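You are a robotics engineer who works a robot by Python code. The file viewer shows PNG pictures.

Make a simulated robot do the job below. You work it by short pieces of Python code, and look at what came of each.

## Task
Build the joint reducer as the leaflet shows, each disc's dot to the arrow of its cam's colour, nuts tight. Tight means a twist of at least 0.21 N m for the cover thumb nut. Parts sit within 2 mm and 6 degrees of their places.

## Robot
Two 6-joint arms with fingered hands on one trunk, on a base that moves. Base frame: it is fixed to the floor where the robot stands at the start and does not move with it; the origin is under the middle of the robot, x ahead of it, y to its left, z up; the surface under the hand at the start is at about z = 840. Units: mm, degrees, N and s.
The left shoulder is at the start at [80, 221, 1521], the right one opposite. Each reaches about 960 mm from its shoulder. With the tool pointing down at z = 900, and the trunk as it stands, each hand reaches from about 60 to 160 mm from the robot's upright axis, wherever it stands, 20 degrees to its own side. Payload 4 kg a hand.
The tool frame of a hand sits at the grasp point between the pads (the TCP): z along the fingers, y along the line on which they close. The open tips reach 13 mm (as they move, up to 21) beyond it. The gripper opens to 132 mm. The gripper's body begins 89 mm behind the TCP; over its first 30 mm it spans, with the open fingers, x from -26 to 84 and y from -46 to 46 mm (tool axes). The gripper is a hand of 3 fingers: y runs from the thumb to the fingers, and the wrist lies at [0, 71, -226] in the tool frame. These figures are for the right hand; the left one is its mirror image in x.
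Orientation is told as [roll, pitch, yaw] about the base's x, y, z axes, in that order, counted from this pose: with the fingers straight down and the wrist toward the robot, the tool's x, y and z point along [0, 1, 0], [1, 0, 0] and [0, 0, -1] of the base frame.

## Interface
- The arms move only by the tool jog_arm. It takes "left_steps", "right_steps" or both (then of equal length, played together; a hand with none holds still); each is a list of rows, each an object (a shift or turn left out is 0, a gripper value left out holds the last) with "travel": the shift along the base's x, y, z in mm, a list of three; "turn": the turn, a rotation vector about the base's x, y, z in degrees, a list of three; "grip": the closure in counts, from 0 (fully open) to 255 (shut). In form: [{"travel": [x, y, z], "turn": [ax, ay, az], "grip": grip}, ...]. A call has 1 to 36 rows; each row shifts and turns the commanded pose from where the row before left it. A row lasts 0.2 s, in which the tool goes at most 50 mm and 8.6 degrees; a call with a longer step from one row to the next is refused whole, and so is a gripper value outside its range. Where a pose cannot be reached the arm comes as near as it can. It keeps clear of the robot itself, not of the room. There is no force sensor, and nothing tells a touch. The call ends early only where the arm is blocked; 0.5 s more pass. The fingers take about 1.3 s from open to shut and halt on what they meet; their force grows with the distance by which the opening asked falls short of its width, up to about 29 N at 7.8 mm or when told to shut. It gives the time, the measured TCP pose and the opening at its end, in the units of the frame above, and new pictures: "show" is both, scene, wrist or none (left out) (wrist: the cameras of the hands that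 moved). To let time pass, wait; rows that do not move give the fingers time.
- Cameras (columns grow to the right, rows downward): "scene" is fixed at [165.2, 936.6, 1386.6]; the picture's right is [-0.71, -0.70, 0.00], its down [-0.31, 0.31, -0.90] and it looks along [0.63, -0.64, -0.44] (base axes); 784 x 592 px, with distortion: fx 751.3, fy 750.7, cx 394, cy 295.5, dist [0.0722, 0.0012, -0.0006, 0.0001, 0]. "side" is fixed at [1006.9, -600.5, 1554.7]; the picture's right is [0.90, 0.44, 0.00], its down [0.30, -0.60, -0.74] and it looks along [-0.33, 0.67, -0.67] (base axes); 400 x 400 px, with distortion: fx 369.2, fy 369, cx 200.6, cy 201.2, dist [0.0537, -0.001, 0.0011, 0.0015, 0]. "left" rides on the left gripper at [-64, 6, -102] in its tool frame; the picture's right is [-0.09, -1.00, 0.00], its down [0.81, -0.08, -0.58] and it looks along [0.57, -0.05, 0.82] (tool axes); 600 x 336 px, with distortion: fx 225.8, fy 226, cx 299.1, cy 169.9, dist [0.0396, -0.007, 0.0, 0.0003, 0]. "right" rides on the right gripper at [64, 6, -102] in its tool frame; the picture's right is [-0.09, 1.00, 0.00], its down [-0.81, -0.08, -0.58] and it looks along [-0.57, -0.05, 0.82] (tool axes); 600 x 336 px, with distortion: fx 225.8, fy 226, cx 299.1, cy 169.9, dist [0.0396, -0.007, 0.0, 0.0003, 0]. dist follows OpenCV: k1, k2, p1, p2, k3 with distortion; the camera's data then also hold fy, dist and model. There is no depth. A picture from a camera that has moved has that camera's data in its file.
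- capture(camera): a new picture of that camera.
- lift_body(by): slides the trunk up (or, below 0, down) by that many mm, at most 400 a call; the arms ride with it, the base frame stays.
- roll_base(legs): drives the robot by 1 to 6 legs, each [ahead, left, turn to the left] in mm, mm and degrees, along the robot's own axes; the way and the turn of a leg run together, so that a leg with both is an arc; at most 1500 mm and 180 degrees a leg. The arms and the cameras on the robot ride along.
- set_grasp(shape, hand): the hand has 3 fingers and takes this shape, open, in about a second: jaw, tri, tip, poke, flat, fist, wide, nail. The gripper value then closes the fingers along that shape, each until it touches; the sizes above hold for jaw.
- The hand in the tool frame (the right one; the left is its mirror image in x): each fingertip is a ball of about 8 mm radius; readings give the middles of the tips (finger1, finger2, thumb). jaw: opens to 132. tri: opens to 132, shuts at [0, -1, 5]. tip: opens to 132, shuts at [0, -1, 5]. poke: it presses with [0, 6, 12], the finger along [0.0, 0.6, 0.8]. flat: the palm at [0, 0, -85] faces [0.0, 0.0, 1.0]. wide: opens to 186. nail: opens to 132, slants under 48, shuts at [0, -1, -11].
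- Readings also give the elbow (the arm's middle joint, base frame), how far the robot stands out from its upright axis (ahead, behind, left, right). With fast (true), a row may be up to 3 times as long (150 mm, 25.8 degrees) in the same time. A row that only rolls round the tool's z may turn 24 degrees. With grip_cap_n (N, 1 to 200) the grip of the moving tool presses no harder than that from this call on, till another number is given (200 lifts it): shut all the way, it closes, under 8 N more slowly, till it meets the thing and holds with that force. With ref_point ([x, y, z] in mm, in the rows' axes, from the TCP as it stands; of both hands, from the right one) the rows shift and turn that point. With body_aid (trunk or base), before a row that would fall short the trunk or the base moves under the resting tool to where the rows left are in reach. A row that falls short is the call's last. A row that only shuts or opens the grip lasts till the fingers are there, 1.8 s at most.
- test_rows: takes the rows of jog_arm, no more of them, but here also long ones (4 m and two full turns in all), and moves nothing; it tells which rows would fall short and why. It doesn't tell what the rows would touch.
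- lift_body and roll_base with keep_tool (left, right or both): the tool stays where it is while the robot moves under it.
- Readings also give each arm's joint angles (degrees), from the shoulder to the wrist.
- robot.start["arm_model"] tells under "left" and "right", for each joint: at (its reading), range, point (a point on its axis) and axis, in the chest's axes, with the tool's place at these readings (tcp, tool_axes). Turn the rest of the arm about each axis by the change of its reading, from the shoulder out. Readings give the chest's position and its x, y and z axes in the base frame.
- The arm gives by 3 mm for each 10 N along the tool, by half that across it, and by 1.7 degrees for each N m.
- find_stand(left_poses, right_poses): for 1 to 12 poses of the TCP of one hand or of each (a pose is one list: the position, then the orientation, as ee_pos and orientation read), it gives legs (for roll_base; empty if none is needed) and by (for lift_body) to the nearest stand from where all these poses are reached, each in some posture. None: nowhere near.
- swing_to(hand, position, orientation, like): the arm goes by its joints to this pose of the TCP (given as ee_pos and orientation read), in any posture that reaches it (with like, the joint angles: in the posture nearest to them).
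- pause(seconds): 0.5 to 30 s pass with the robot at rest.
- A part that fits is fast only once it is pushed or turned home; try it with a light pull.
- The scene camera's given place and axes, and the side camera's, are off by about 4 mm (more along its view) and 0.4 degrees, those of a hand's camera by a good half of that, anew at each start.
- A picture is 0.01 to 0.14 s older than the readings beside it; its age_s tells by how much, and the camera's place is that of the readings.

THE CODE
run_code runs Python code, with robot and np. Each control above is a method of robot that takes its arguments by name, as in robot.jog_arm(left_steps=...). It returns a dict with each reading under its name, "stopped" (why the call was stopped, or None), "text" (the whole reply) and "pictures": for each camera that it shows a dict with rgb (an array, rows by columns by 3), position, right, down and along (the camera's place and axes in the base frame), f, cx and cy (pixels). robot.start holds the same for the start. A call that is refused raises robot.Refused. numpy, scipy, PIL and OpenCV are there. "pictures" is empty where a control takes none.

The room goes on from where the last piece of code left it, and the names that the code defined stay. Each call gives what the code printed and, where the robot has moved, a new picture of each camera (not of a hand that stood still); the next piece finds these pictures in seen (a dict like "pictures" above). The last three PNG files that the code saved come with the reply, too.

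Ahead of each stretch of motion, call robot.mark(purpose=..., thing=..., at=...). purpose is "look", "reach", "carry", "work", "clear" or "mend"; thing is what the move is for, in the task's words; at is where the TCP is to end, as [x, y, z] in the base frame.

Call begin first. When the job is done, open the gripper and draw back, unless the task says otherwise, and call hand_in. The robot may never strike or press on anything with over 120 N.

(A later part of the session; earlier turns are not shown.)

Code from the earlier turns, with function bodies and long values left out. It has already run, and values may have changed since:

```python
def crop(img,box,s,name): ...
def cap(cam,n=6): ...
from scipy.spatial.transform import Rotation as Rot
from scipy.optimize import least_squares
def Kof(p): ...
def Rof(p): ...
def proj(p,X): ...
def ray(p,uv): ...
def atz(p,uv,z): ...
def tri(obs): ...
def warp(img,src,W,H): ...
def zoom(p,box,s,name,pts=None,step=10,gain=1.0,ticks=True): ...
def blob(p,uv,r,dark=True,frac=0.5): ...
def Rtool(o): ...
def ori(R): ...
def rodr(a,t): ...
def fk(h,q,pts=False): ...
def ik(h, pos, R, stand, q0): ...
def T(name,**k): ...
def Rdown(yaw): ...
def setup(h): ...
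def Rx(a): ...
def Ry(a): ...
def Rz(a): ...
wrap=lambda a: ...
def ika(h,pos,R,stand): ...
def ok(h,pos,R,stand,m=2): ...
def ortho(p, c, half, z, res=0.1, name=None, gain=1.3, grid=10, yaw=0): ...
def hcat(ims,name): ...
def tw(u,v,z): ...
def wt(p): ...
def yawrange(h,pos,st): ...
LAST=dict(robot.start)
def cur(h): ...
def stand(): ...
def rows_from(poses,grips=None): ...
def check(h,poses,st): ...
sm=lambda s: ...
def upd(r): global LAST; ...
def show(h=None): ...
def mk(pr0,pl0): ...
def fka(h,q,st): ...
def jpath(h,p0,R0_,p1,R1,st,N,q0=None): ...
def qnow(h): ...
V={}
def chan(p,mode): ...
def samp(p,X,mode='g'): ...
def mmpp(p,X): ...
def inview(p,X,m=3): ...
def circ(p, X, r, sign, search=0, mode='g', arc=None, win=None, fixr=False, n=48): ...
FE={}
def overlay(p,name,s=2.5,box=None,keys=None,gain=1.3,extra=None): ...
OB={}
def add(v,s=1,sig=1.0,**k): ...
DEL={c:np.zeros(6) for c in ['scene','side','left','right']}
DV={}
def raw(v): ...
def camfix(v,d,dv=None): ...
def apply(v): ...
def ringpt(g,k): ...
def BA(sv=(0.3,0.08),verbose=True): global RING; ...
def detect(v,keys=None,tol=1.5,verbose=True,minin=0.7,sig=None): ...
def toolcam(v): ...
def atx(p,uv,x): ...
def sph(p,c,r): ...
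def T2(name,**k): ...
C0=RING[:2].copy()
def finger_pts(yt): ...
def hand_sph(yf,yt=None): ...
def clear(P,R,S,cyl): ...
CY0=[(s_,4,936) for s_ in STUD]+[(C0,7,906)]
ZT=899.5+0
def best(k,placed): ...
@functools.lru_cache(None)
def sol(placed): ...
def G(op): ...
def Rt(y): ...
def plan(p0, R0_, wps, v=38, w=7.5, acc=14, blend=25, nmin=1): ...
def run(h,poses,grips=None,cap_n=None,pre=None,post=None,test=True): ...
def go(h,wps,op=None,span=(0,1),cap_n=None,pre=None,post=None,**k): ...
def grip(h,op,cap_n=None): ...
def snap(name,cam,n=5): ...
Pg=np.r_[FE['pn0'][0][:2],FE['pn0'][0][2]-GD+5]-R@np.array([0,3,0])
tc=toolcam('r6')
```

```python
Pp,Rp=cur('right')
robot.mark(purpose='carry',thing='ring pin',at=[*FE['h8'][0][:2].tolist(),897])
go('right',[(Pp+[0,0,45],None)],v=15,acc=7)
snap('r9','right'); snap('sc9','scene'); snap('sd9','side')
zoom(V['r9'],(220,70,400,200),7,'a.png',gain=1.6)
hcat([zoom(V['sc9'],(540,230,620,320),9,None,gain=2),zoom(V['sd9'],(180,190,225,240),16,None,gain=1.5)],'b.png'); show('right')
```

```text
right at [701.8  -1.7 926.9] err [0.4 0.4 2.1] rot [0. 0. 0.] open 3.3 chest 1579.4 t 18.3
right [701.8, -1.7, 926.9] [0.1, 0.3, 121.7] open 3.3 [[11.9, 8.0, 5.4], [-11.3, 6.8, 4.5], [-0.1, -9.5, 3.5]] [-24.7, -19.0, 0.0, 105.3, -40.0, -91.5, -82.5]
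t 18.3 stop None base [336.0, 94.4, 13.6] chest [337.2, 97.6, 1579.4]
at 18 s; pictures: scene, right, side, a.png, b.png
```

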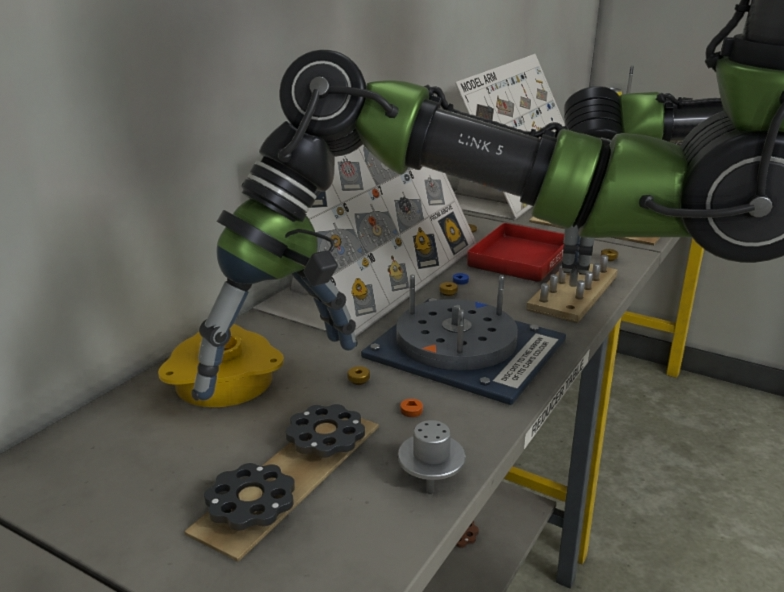

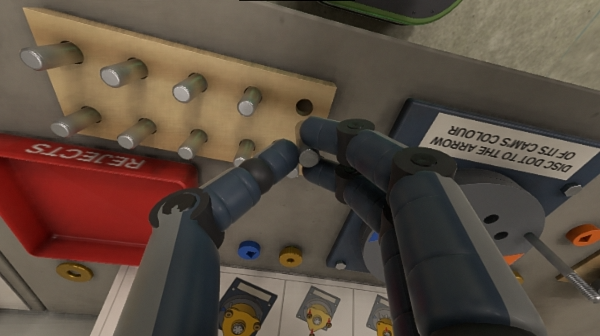

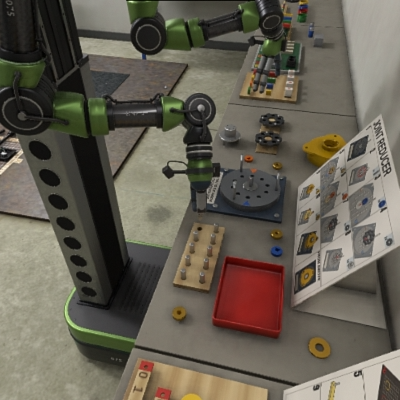

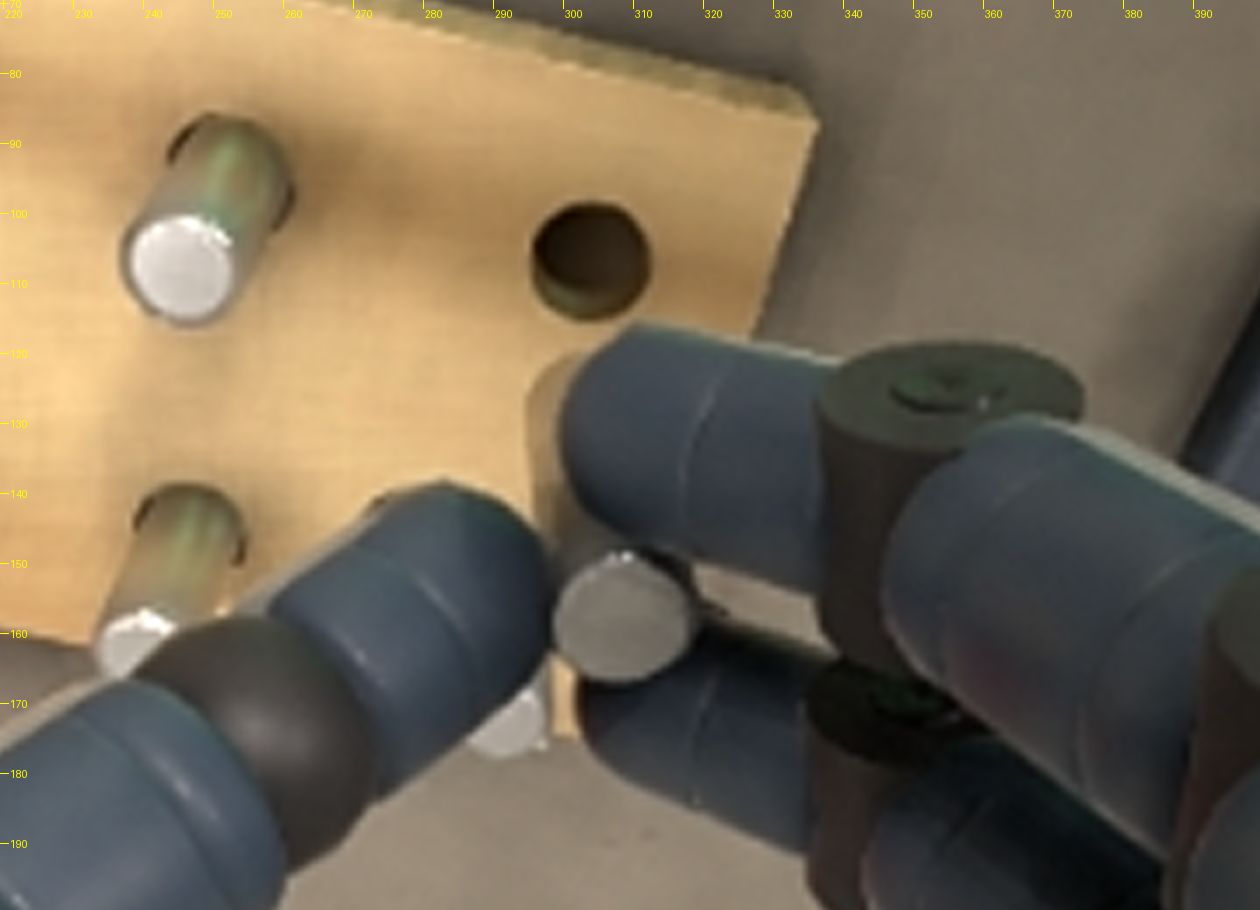

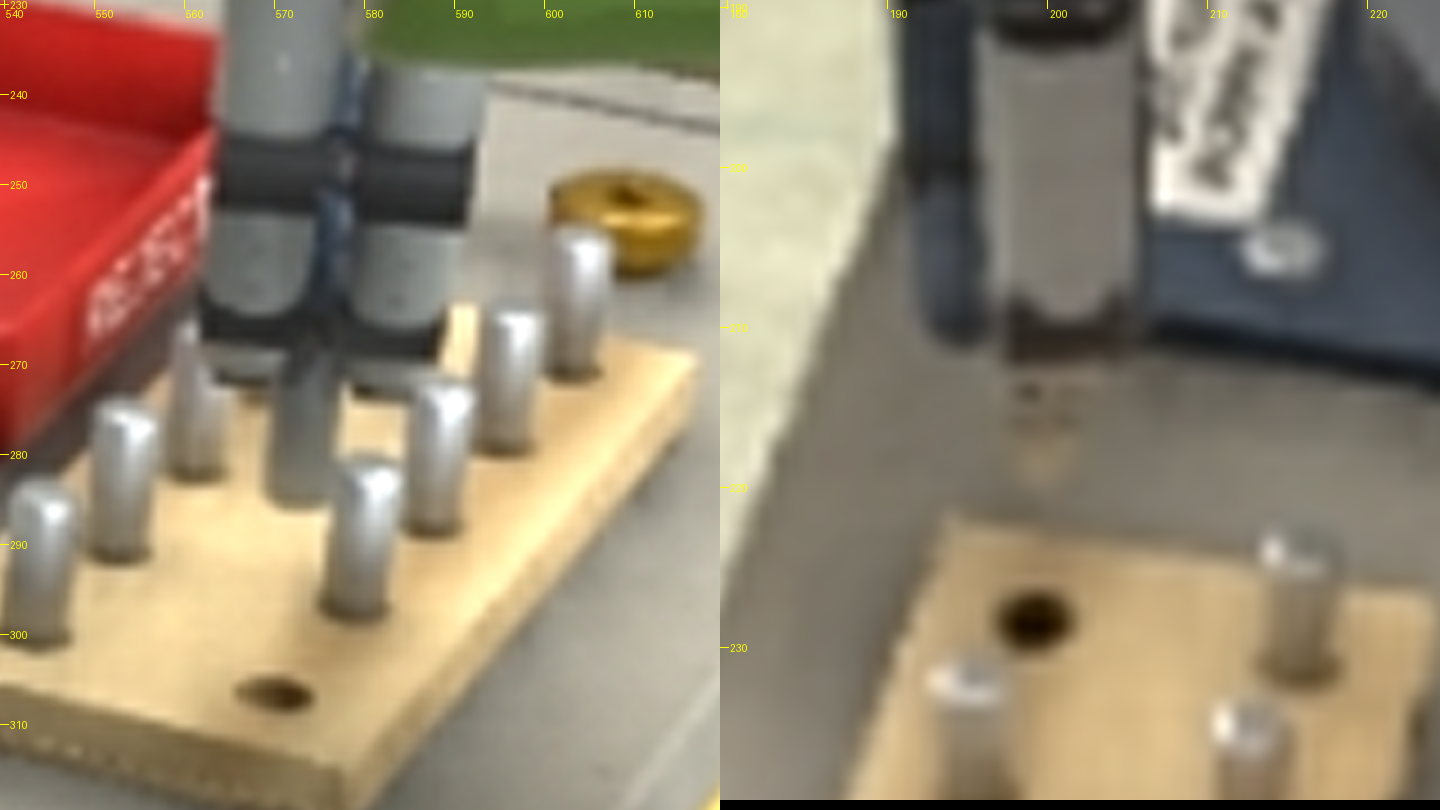

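```python
p=V['r9']; Y=circ(p,np.r_[FE['pn0'][0][:2],854.3],6.8,-1); print('rack hole',Y)
P9,R9=cur('right'); tc=toolcam('r9')
def ring3(c,r,n=60): th=np.linspace(0,2*np.pi,n); return np.asarray(c,float)+r*np.stack([np.cos(th),np.sin(th),0*th],1)
print(atz(tc,[(308.5,159.3)],-2.5))
ims=[zoom(p,(285,110,335,175),10,None,gain=1.8,pts=np.vstack([proj(tc,ring3([0,3.3,-2.5+L-1],5.8)),proj(tc,ring3([-.1,3.7,-1.5],5.8))])) for L in (34,36,38)]
hcat(ims,'a.png')
hcat([zoom(V['sc9'],(560,262,590,295),16,None,gain=1.8,pts=proj(V['sc9'],ring3(P9+R9@np.array([0,3.3,-2.5+L-.5]),5.3))) for L in (34,36,38)],'b.png')
```

```text
rack hole (array([700.21088493,   1.51544599, 854.3       ]), 6.793851271291331, 0.09588621288826403, np.float64(1.0), 57.880088806152344)
[[-0.81210536  4.64379468 -2.5       ]]
at 18 s; pictures: a.png, b.png
```

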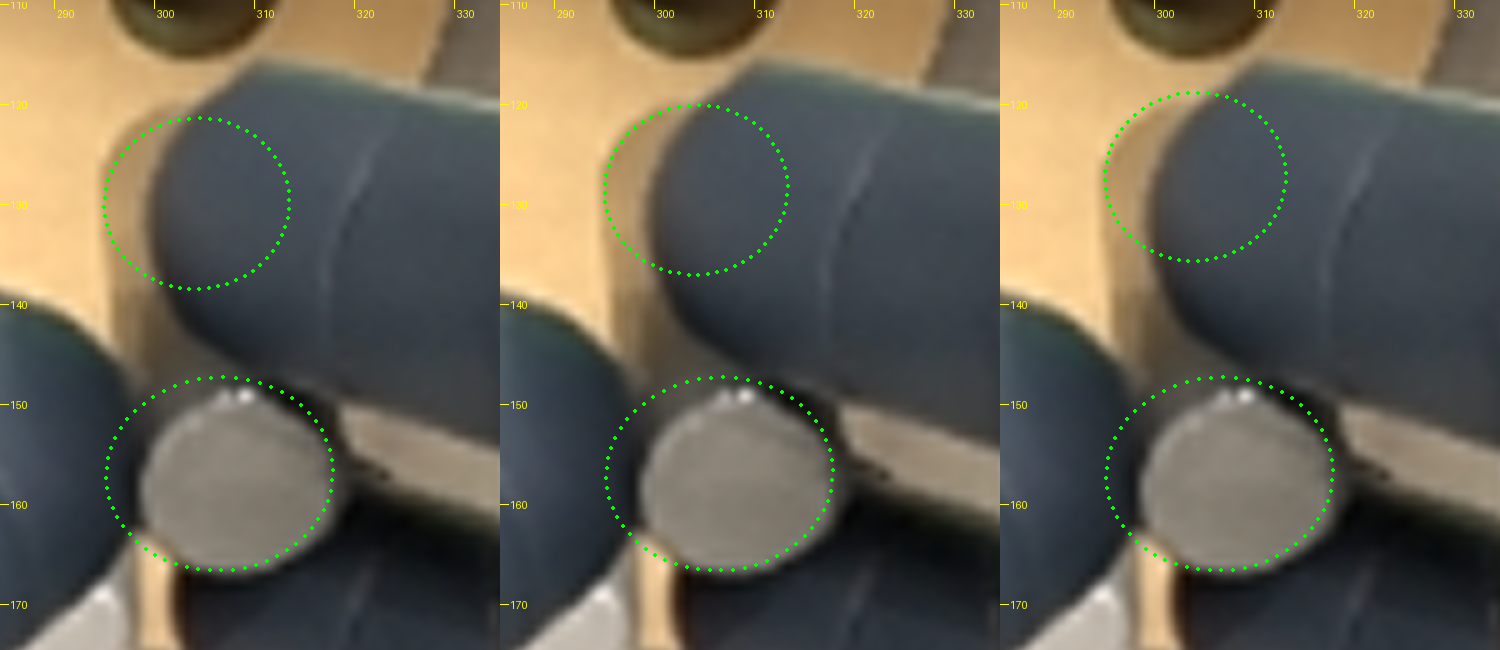

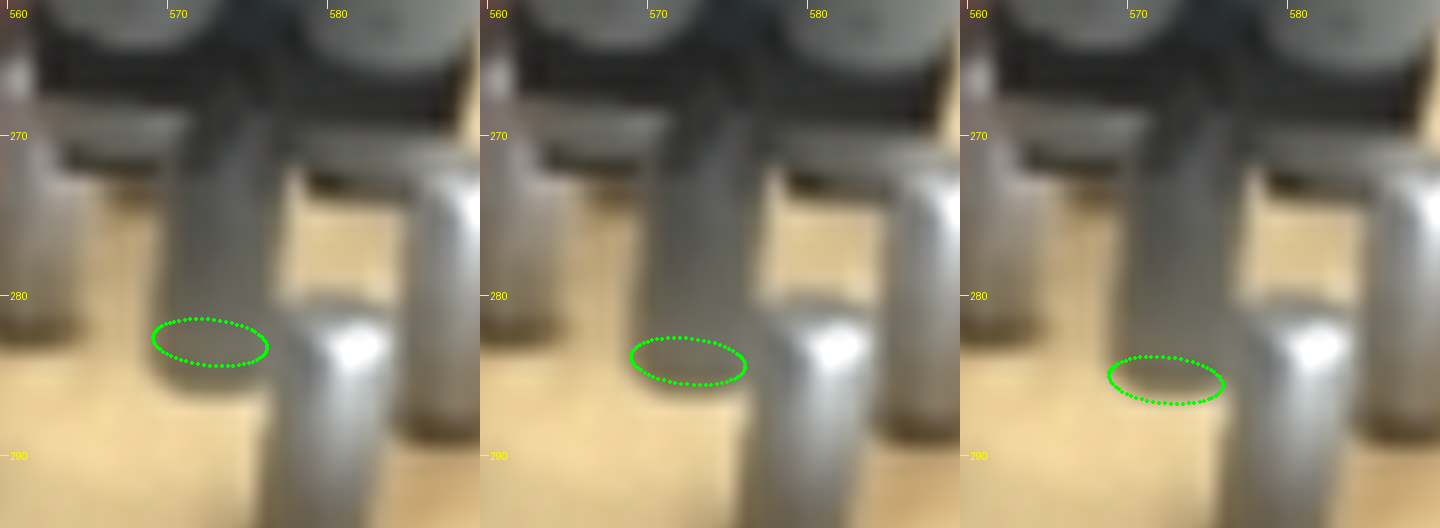

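```python
r=robot.capture(camera='right'); print({k:v for k,v in r.items() if k!='pictures'})
for v in ['right0','right1','right2','right3','r4','r5','r6','r7','r8','r9','left0','left1','left2','left3']:
    p=V[v]; h=p['cam']; s=p['state'] if 'state' in p else robot.start
    P=np.array(s[h+'_ee_pos']); R=Rtool(s[h+'_orientation']); pos,Rc=raw(v)
    print(v,(R.T@(pos-P)).round(2),(Rc@R).round(4).tolist())
```

```text
{'stopped': None, 'text': 'taken', 'taken': ''}
right0 [  63.98    7.92 -100.5 ] [[-0.0924, 0.9957, 0.0001], [-0.814, -0.0755, -0.5759], [-0.5734, -0.0533, 0.8175]]
right1 [  64.98    6.74 -102.11] [[-0.0918, 0.9958, 0.0], [-0.8142, -0.075, -0.5758], [-0.5734, -0.0529, 0.8176]]
right2 [  62.48    6.24 -101.22] [[-0.0923, 0.9957, -0.0004], [-0.8146, -0.0757, -0.5751], [-0.5727, -0.0528, 0.8181]]
right3 [  62.8    6.1 -101.8] [[-0.0958, 0.9954, 0.0014], [-0.8144, -0.0775, -0.5751], [-0.5724, -0.0563, 0.8181]]
r4 [  63.14    6.51 -102.67] [[-0.093, 0.9957, 0.0013], [-0.8152, -0.0754, -0.5742], [-0.5717, -0.0545, 0.8187]]
r5 [  63.34    5.09 -102.62] [[-0.0932, 0.9956, -0.0005], [-0.8149, -0.0766, -0.5746], [-0.5721, -0.0532, 0.8185]]
r6 [  63.34    5.09 -102.62] [[-0.0927, 0.9957, -0.0004], [-0.8148, -0.0761, -0.5747], [-0.5722, -0.0529, 0.8184]]
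r7 [  63.31    4.96 -102.52] [[-0.0925, 0.9957, -0.0004], [-0.8148, -0.0759, -0.5747], [-0.5722, -0.0529, 0.8184]]
r8 [  63.4     5.01 -102.62] [[-0.0925, 0.9957, -0.0005], [-0.8148, -0.076, -0.5747], [-0.5723, -0.0528, 0.8184]]
r9 [  62.68    5.98 -102.12] [[-0.0915, 0.9958, 0.0003], [-0.8143, -0.0746, -0.5757], [-0.5732, -0.0529, 0.8177]]
left0 [ -64.08    6.18 -100.76] [[-0.0925, -0.9957, 0.0018], [0.8133, -0.0766, -0.5768], [0.5744, -0.0519, 0.8169]]
left1 [ -63.1     5.82 -101.96] [[-0.0949, -0.9955, -0.0026], [0.8142, -0.0761, -0.5755], [0.5728, -0.0567, 0.8178]]
left2 [ -63.49    6.58 -103.06] [[-0.0923, -0.9957, 0.0003], [0.8128, -0.0755, -0.5776], [0.5752, -0.0531, 0.8163]]
left3 [ -64.84    6.8  -102.48] [[-0.0937, -0.9956, -0.0006], [0.8141, -0.0763, -0.5757], [0.5732, -0.0544, 0.8176]]
at 18 s; pictures: none, as the robot has not moved
```

```python
NOM={}
for h,vs in [('right',['right0','right1','right2','right3','r4','r5','r9']),('left',['left0','left1','left2','left3'])]:
    Rs=[]
    for v in vs:
        s=V[v]['state'] if 'state' in V[v] else robot.start; Rs.append(raw(v)[1]@Rtool(s[h+'_orientation']))
    NOM[h]=(np.array([63.7 if h=='right' else -63.7,6.1,-102.]),Rot.from_matrix(np.array(Rs)).mean().as_matrix())
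def TCm(h):
    pos,Rc=NOM[h]; d=DEL[h]; return pos+Rc.T@d[:3],Rot.from_rotvec(np.radians(d[3:])).as_matrix()@Rc
def toolcam(v):
    t=dict(V[v]); pos,Rc=TCm(t['cam']); t.update(position=pos,right=Rc[0],down=Rc[1],along=Rc[2]); return t
def toolpose(v):
    p=V[v]; pos,Rc=TCm(p['cam']); R=Rof(p).T@Rc; return p['position']-R@pos,R
def pnp(v,sv=(0.7,0.12),verbose=True):
    ks=[k for (w,k) in OB if w==v]
    if not ks: print('no features'); return
    X=np.array([FE[k][0] for k in ks]); U=np.array([OB[v,k][0] for k in ks]); Sg=np.array([OB[v,k][1] for k in ks])[:,None]
    f=lambda d:np.r_[((proj(camfix(v,DEL[V[v]['cam']],d),X)-U)/Sg).ravel(),d/np.repeat(sv,3)]
    o=least_squares(f,np.zeros(6),loss='soft_l1',f_scale=2); DV[v]=o.x; apply(v)
    if verbose: print('pnp',v,len(ks),'dv',o.x.round(2),'rms px',np.sqrt(((proj(V[v],X)-U)**2).mean()).round(2))
PLACED=[]; RACK=['pf0','pn1','pf1','pn2','pf2','pn3','pf3','pn4','pf4']
def obst(skip=None): return CY0+[(FE[f'h{j}'][0],6,ZT) for j in PLACED if j!=skip]+[(FE[k][0],6,882.5) for k in RACK if k!=skip]+[(C0,87,874.5)]
def pathclear(poses,S,cyl):
    out=[]
    for (p0,Ra),(p1,Rb) in zip(poses[:-1],poses[1:]):
        for t in(0.25,0.5,0.75,1): out.append(clear(p0+(p1-p0)*t,Rb if t>.5 else Ra,S,cyl))
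    return np.array(out)
PINS=np.array([[0.5,3.5,z,6] for z in (0,7,14,21,28)])
PB=np.array([0.5,3.4,34.])
def carry_plan(k,yaw,PB,hover=9):
    R=Rt(yaw); Ph=FE[f'h{k}'][0]+[0,0,hover]-R@PB; P0,R0_=cur('right'); S=np.vstack([hand_sph(9),PINS])
    for zt in range(945,1001,5):
        poses=plan(P0,R0_,[(np.r_[P0[:2],zt],R0_),(np.r_[Ph[:2],zt],R),(Ph,R)],blend=30)
        c=pathclear(poses,S,obst()); far=np.repeat([np.linalg.norm(p[:2]-Ph[:2])>1.5 and np.linalg.norm(p[:2]-P0[:2])>1.5 for p,_ in poses[:-1]],4)
        if c[far].min()>9 or (zt>=980 and c[far].min()>4): break
    print('travel z',zt,'clear',c[far].min().round(1),c.min().round(1),'rows',len(poses)-1); return poses
poses=carry_plan(8,108,PB); run('right',poses)
def look(name,keys,tol=2.5,n=4,cam='right'):
    for k in [k for k in OB if k[0]==name]: del OB[k]
    snap(name,cam,n); detect(name,keys,tol=tol,minin=0.75); pnp(name)
look('r10',[f'h{k}' for k in range(10)]+['nB','nC','d00','d01','d02']); overlay(V['r10'],'a.png',keys=[f'h{k}' for k in range(10)],gain=1.5)
P_,R_=toolpose('r10'); print('pin bottom',P_+R_@PB,'hole',FE['h8'][0])
zoom(V['r10'],(260,80,360,180),11,'b.png',gain=2.2,pts=np.vstack([proj(toolcam('r10'),ring3(PB-[0,0,1],5.8)),proj(V['r10'],ring3(FE['h8'][0],6.15))]))
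```

```text
travel z 975 clear 11.1 6.4 rows 11
right at [805.9 223.2 916.9] err [-1.43  0.01 -0.89] rot [ 0.14 -0.03 -0.2 ] open 3.8 chest 1578.2 t 21.1
r10 h0:6.2 h6:6.3 h7:6.3 h9:6.2
pnp r10 4 dv [-0.51 -0.76  1.5  -0.05  0.01  0.01] rms px 0.05
pin bottom [804.20388035 224.03937049 882.38086143] hole [805.13169921 225.83353541 874.7896998 ]
at 21 s; pictures: scene, right, side, a.png, b.png
```

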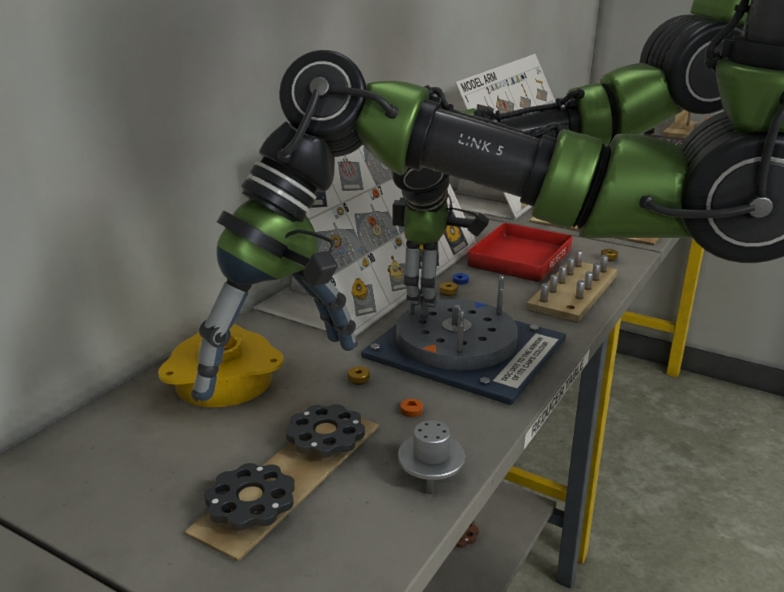

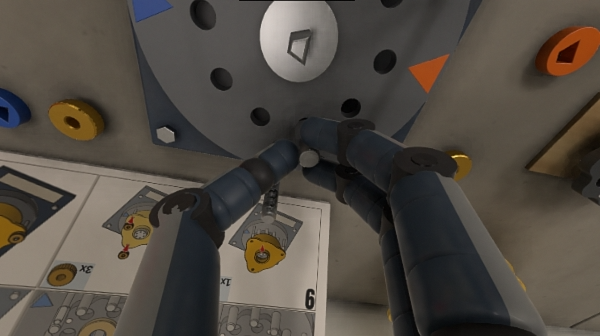

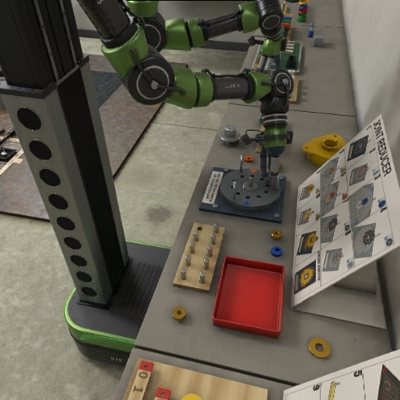

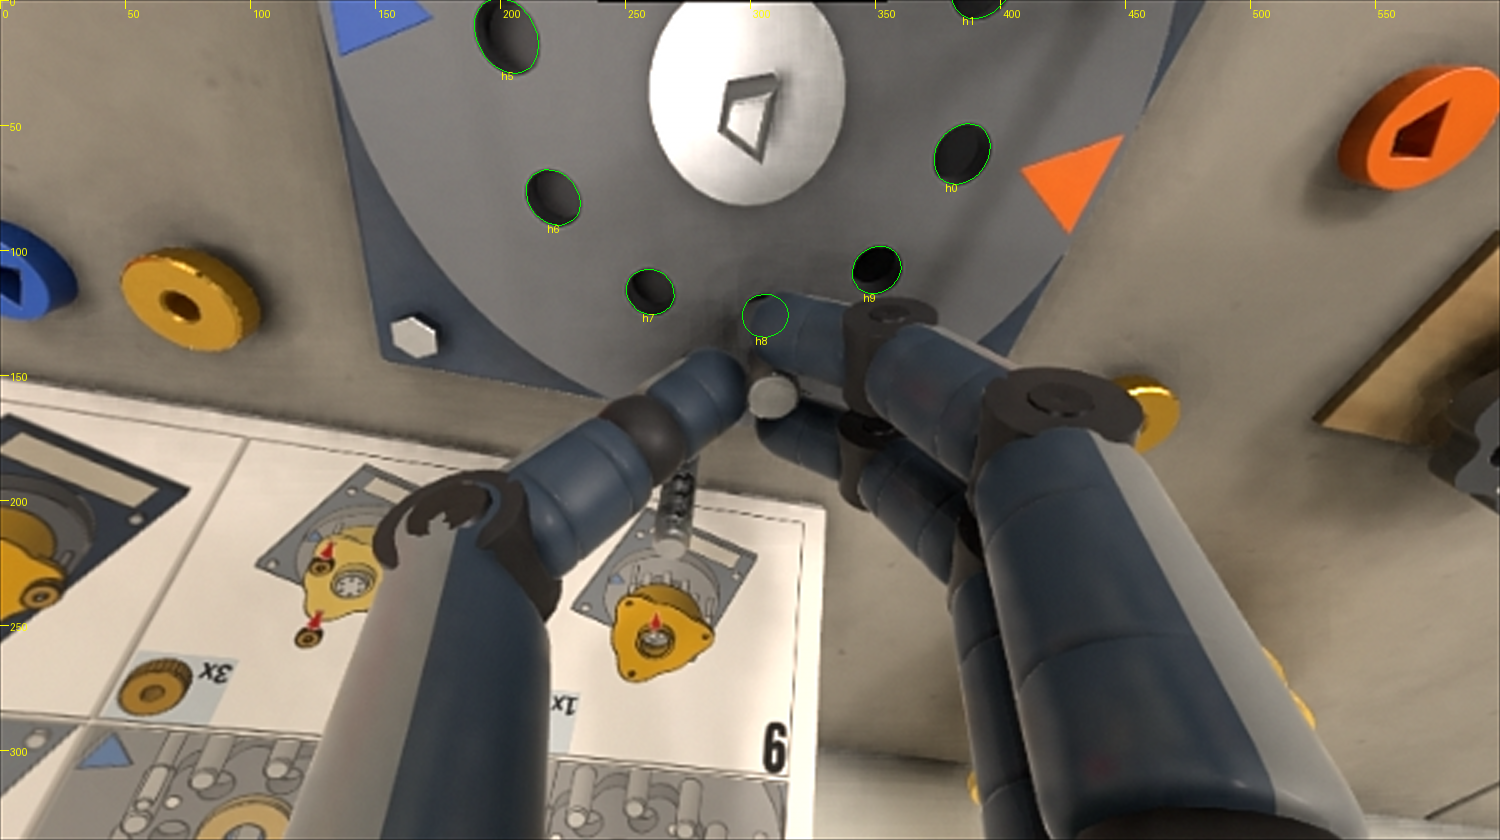

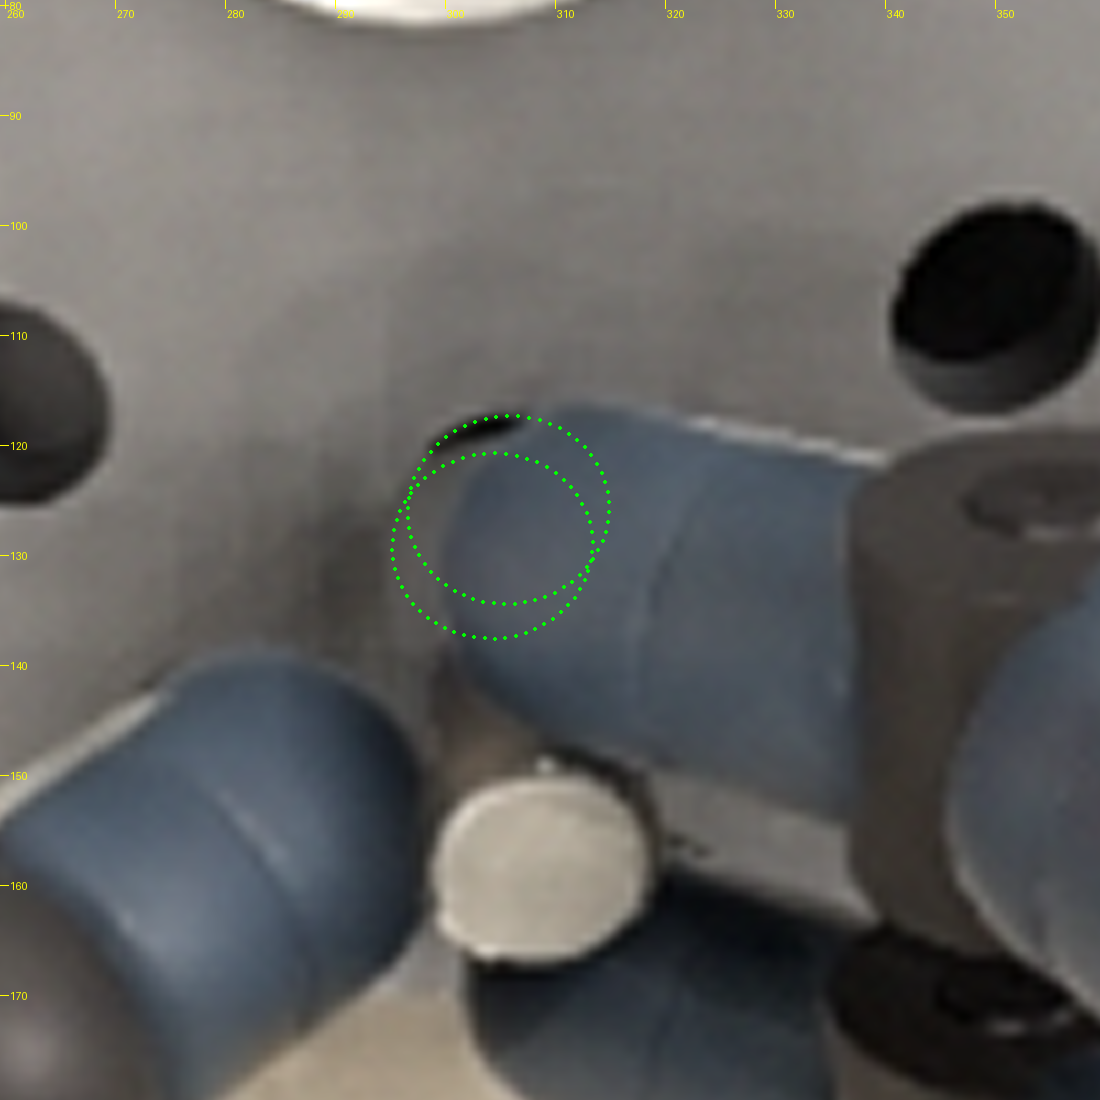

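```python
PB=np.array([0.8,3.5,34.])
def rel(h,ds,**k):
    P0,R_=cur(h); return go(h,[(P0+np.array(d,float),None) for d in ds],**k)
def steps(h,ds,grip=None,cap_n=None,turns=None):
    rows=[{'travel':[float(x) for x in d]} for d in ds]
    if turns is not None:
        for r_,t_ in zip(rows,turns): r_['turn']=[float(x) for x in t_]
    if grip is not None: rows[0]['grip']=int(round(grip))
    p0=cur(h)[0]; upd(robot.jog_arm(**{h+'_steps':rows},**({} if cap_n is None else {'grip_cap_n':cap_n})))
    print('moved',(cur(h)[0]-p0).round(1),'asked',np.sum(ds,0).round(1),'at',cur(h)[0],'open',LAST[h+'_opening'],LAST['stopped'] or '')
HK=[f'h{k}' for k in range(10)]
e=FE['h8'][0]-(P_+R_@PB)
steps('right',[[e[0],e[1],-2],[0,0,-2.5]])
look('r11',[k for k in HK if k!='h8']); P_,R_=toolpose('r11'); print('err',FE['h8'][0]-(P_+R_@PB), ori(R_))
zoom(V['r11'],(260,80,360,180),11,'b.png',gain=2.2,pts=np.vstack([proj(toolcam('r11'),ring3(PB-[0,0,1],5.8)),proj(V['r11'],ring3(FE['h8'][0],6.15))]))
```

```text
moved [ 1.8  1.  -5.4] asked [ 1.2  1.9 -4.5] at [807.7 224.2 911.5] open 3.8 
r11 h0:6.2 h6:6.3 h7:6.2 h9:6.2
pnp r11 4 dv [-1.8  -0.62  1.97 -0.02  0.07 -0.08] rms px 0.06
err [-0.48756755 -0.52882998 -3.25395066] [ 2.00058163e-02 -5.96041978e-02  1.21227622e+02]
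at 22 s; pictures: scene, right, side, b.png
```

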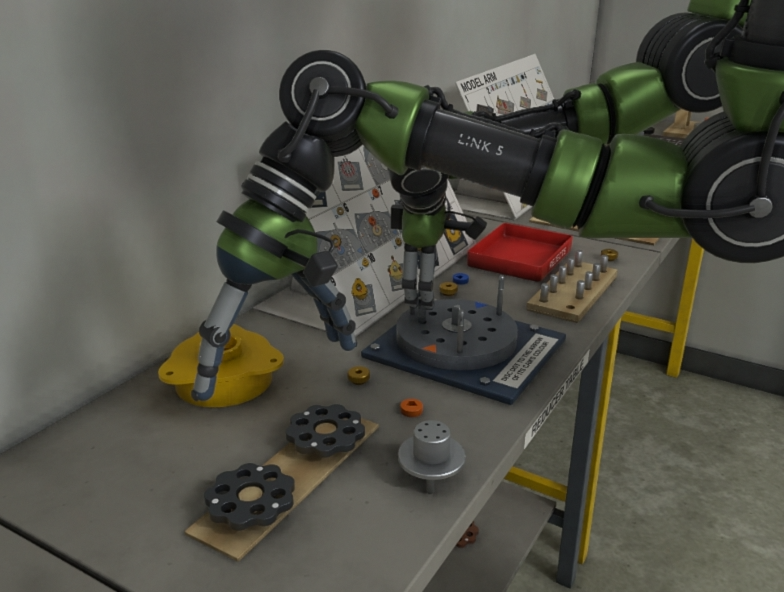

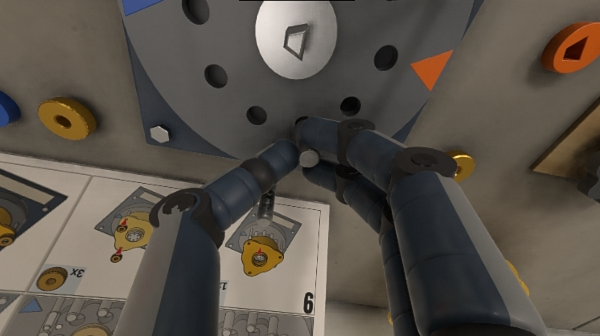

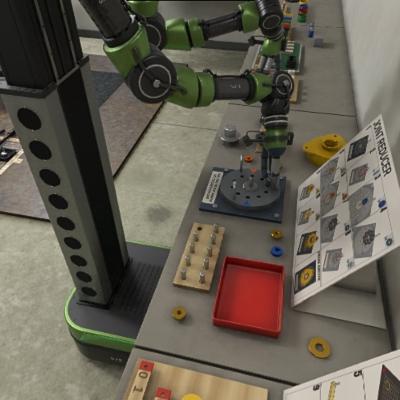

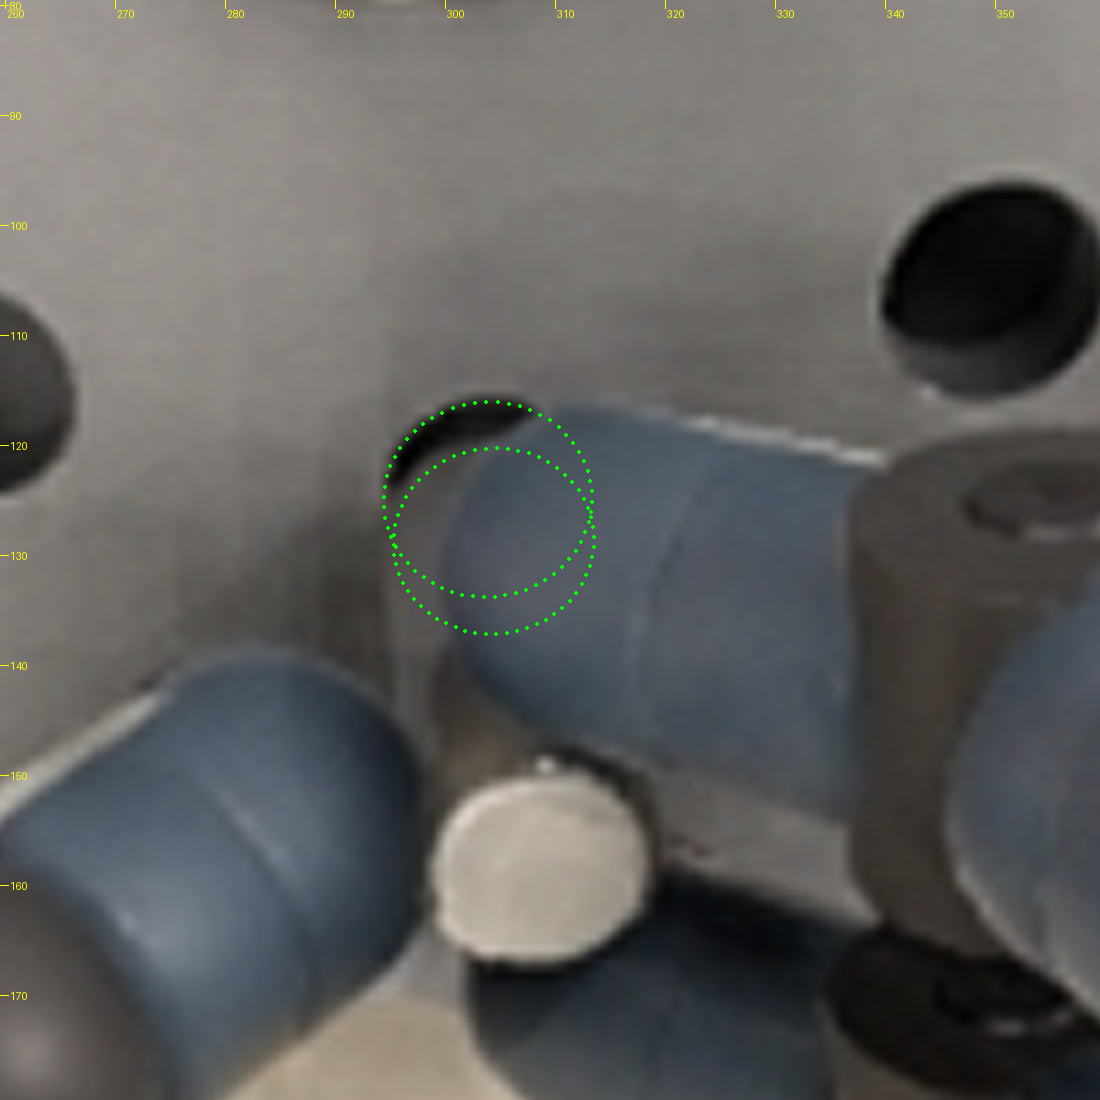

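```python
steps('right',[[-0.4,-0.4,-1.5],[0,0,-3],[0,0,-3],[0,0,-3]])
look('r12',[k for k in HK if k!='h8']); P_,R_=toolpose('r12'); print('err',FE['h8'][0]-(P_+R_@PB), ori(R_))
a=zoom(V['r12'],(270,100,340,180),10,None,gain=2.2,pts=np.vstack([proj(toolcam('r12'),ring3([0.1,4.7,-2.5],4.7)),proj(V['r12'],ring3(FE['h8'][0],6.15))]))
b=zoom(V['r12'],(330,40,405,120),10,None,gain=3,pts=np.vstack([proj(V['r12'],ring3(FE[k][0]-[0,0,d],6.15)) for k in ('h9','h0') for d in(8,12)]))
hcat([a,b],'b.png')
```

```text
moved [-0.1  0.6 -9.4] asked [ -0.4  -0.4 -10.5] at [807.6 224.8 902.1] open 3.8 
r12 h0:6.2 h6:6.3 h7:6.3
pnp r12 3 dv [-0.37 -0.29  1.55 -0.02  0.    0.02] rms px 0.06
err [-0.11060418 -1.03494131  6.63448411] [-6.04285791e-03 -5.14090397e-02  1.21180981e+02]
at 23 s; pictures: scene, right, side, b.png
```

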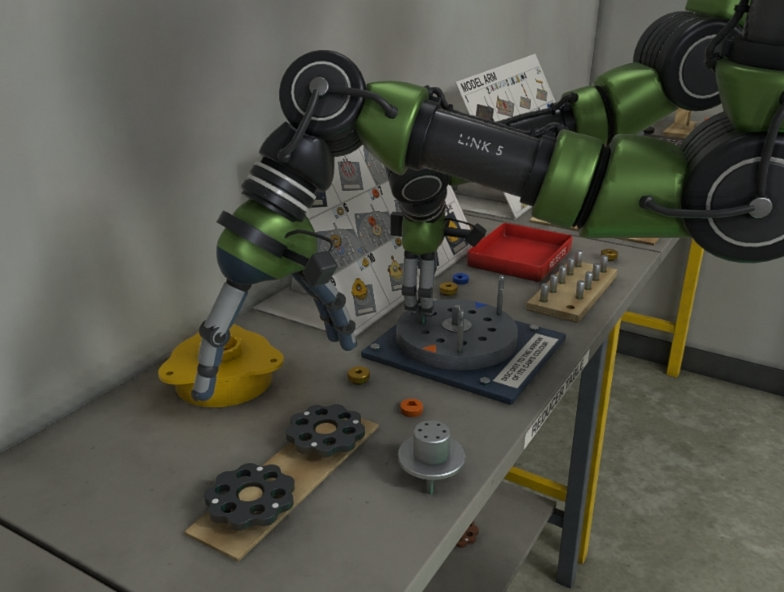

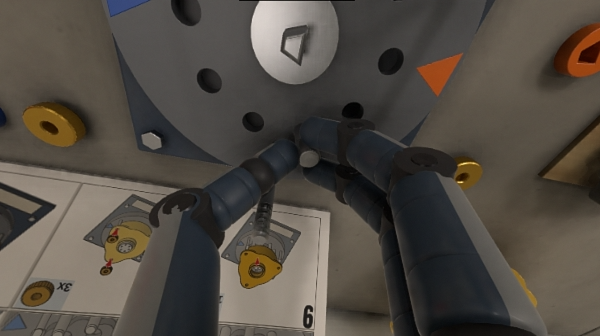

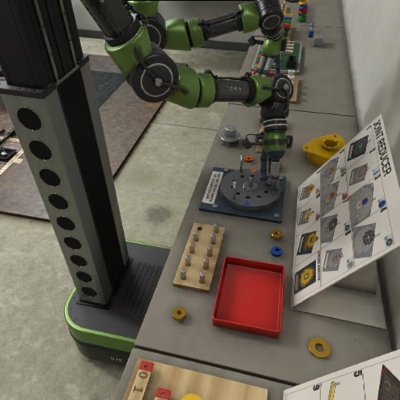

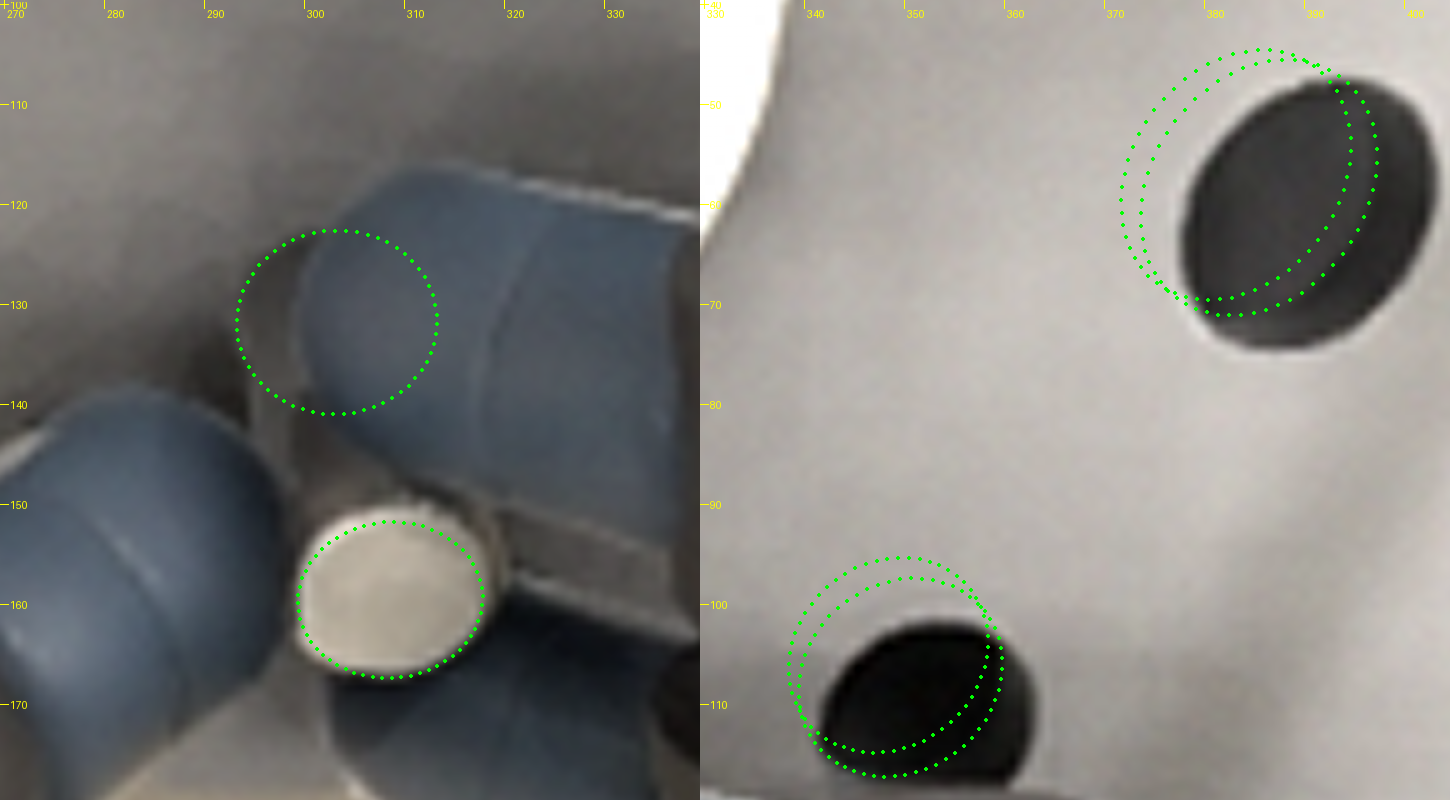

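```python
robot.mark(purpose='work',thing='ring pin',at=(cur('right')[0]+[0,0,-6]).tolist())
steps('right',[[0,-1.0,-2],[0,0,-2],[0,0,-2]])
look('r13',[k for k in HK if k!='h8']); P_,R_=toolpose('r13'); print('err',FE['h8'][0]-(P_+R_@PB), ori(R_),P_)
snap('sc13','scene')
a=zoom(V['r13'],(270,100,340,180),10,None,gain=2.2,pts=np.vstack([proj(toolcam('r13'),ring3([0.1,4.7,-2.5],4.7)),proj(V['r13'],ring3(FE['h8'][0],6.15))]))
hcat([a,zoom(V['sc13'],(400,280,450,335),14,None,gain=2)],'b.png')
```

```text
moved [ 0.  -1.5 -4.8] asked [ 0. -1. -6.] at [807.6 223.3 897.3] open 3.5 
r13 h0:6.3 h6:6.3 h7:6.3
pnp r13 3 dv [-0.56 -0.27  1.1  -0.02  0.02  0.  ] rms px 0.04
err [-0.61939159 -0.42023288 11.28632395] [-9.43095500e-02 -3.44015731e-02  1.21179954e+02] [808.21026225 223.62710101 897.502539  ]
at 24 s; pictures: scene, right, side, b.png
```

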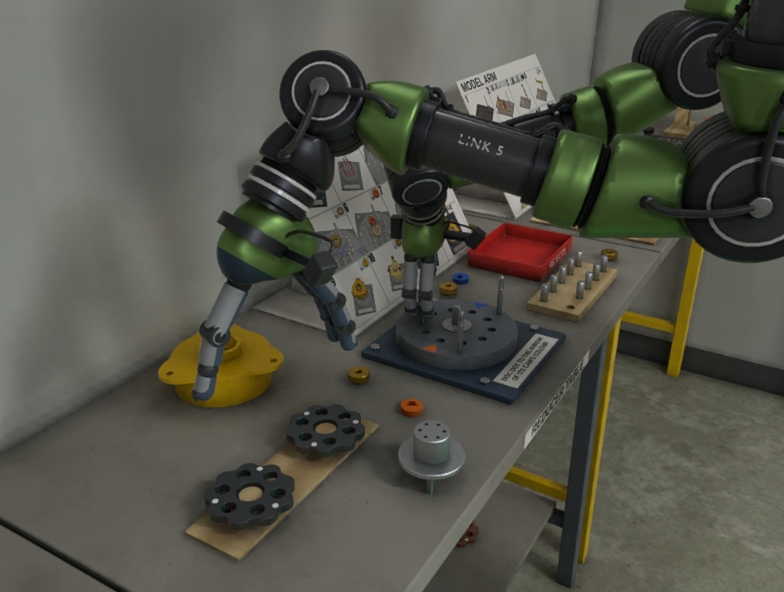

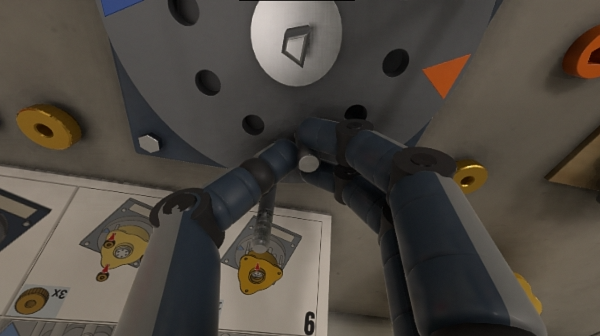

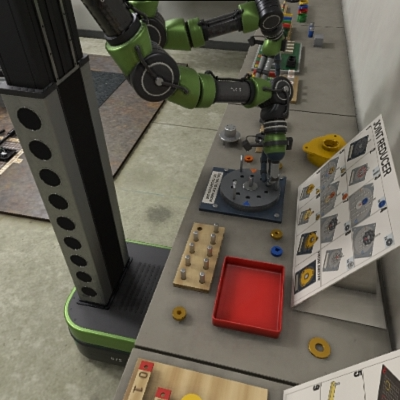

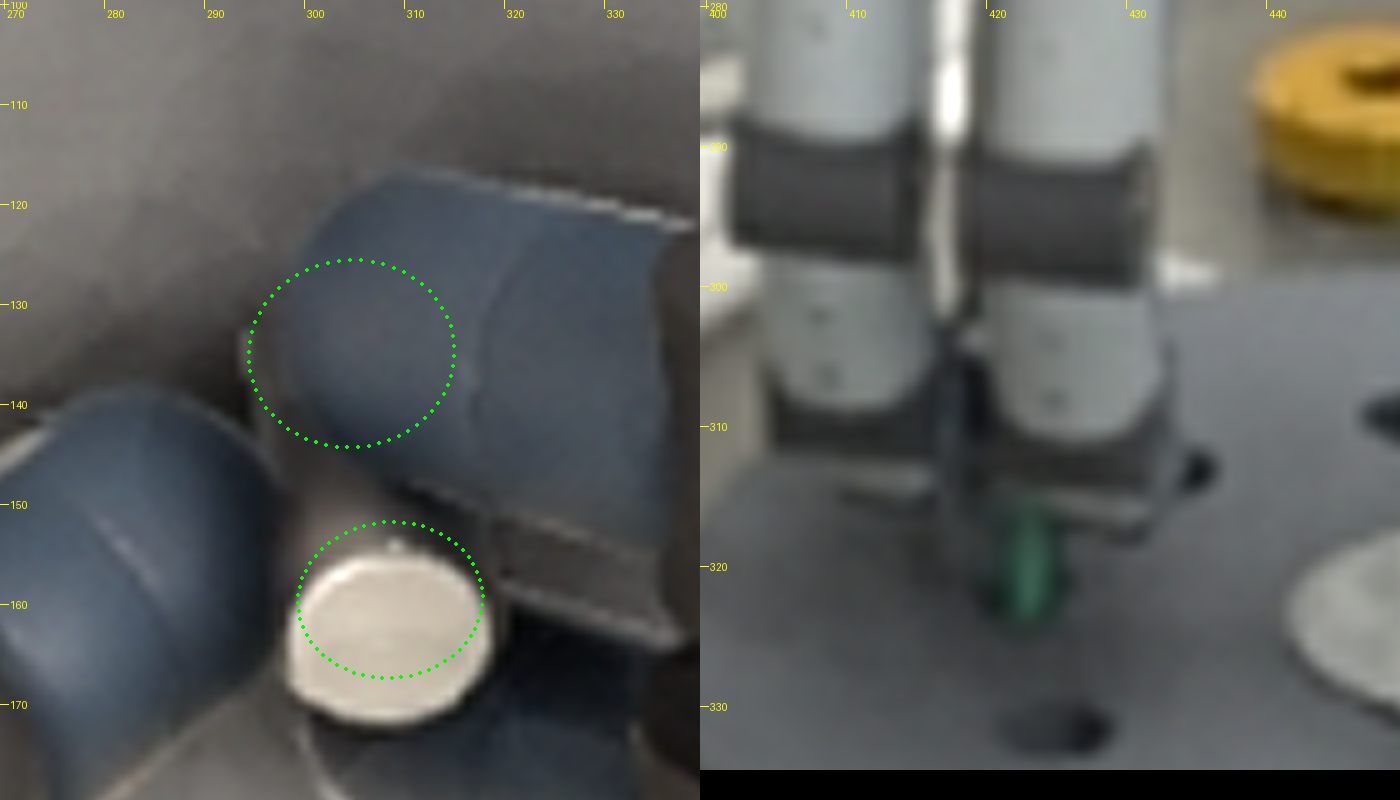

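```python
ims=[]
for v,k in [('r10','h9'),('r11','h9'),('r13','h6'),('r13','h0'),('r11','h7'),('r10','h6')]:
    p=V[v]; X=FE[k][0]; dirv=(X-p['position']); dirv[2]=0; dirv/=np.linalg.norm(dirv)
    ds=np.arange(-1,16,0.25); pts=X+dirv*6.2-np.array([0,0,1.])*ds[:,None]
    I=samp(p,pts[None])[0]; print(v,k,'angle',np.degrees(np.arctan2(np.linalg.norm((X-p['position'])[:2]),p['position'][2]-X[2])).round(0),I[::4].round(0))
    c=proj(p,X)[0]; ims.append(zoom(p,(c[0]-18,c[1]-18,c[0]+18,c[1]+18),13,None,gain=4,ticks=False,pts=proj(p,[X+dirv*6.2-[0,0,d] for d in (0,4,8,12)])))
hcat(ims[:3],'a.png'); hcat(ims[3:],'b.png')
```

```text
r10 h9 angle 23.0 [52. 35. 17. 10. 13. 13. 14. 13. 13. 11.  7.  4.  3.  4.  4.  4.  5.]
r11 h9 angle 23.0 [50. 32. 16. 13. 12. 12. 12. 12. 11.  9.  6.  4.  4.  4.  5.  5.  4.]
r13 h6 angle 25.0 [71. 35. 24. 24. 21. 19. 17. 15. 13. 15. 19. 21. 22. 25. 28. 30. 32.]
r13 h0 angle 23.0 [56. 34. 15. 14. 14. 13. 12. 12. 11. 14. 19. 19. 19. 19. 19. 19. 20.]
r11 h7 angle 24.0 [65. 43. 21. 18. 20. 20. 20. 19. 18. 15. 12. 13. 16. 17. 19. 21. 24.]
r10 h6 angle 22.0 [74. 46. 22. 20. 21. 21. 20. 19. 19. 21. 24. 26. 27. 27. 28. 30. 32.]
at 24 s; pictures: a.png, b.png
```

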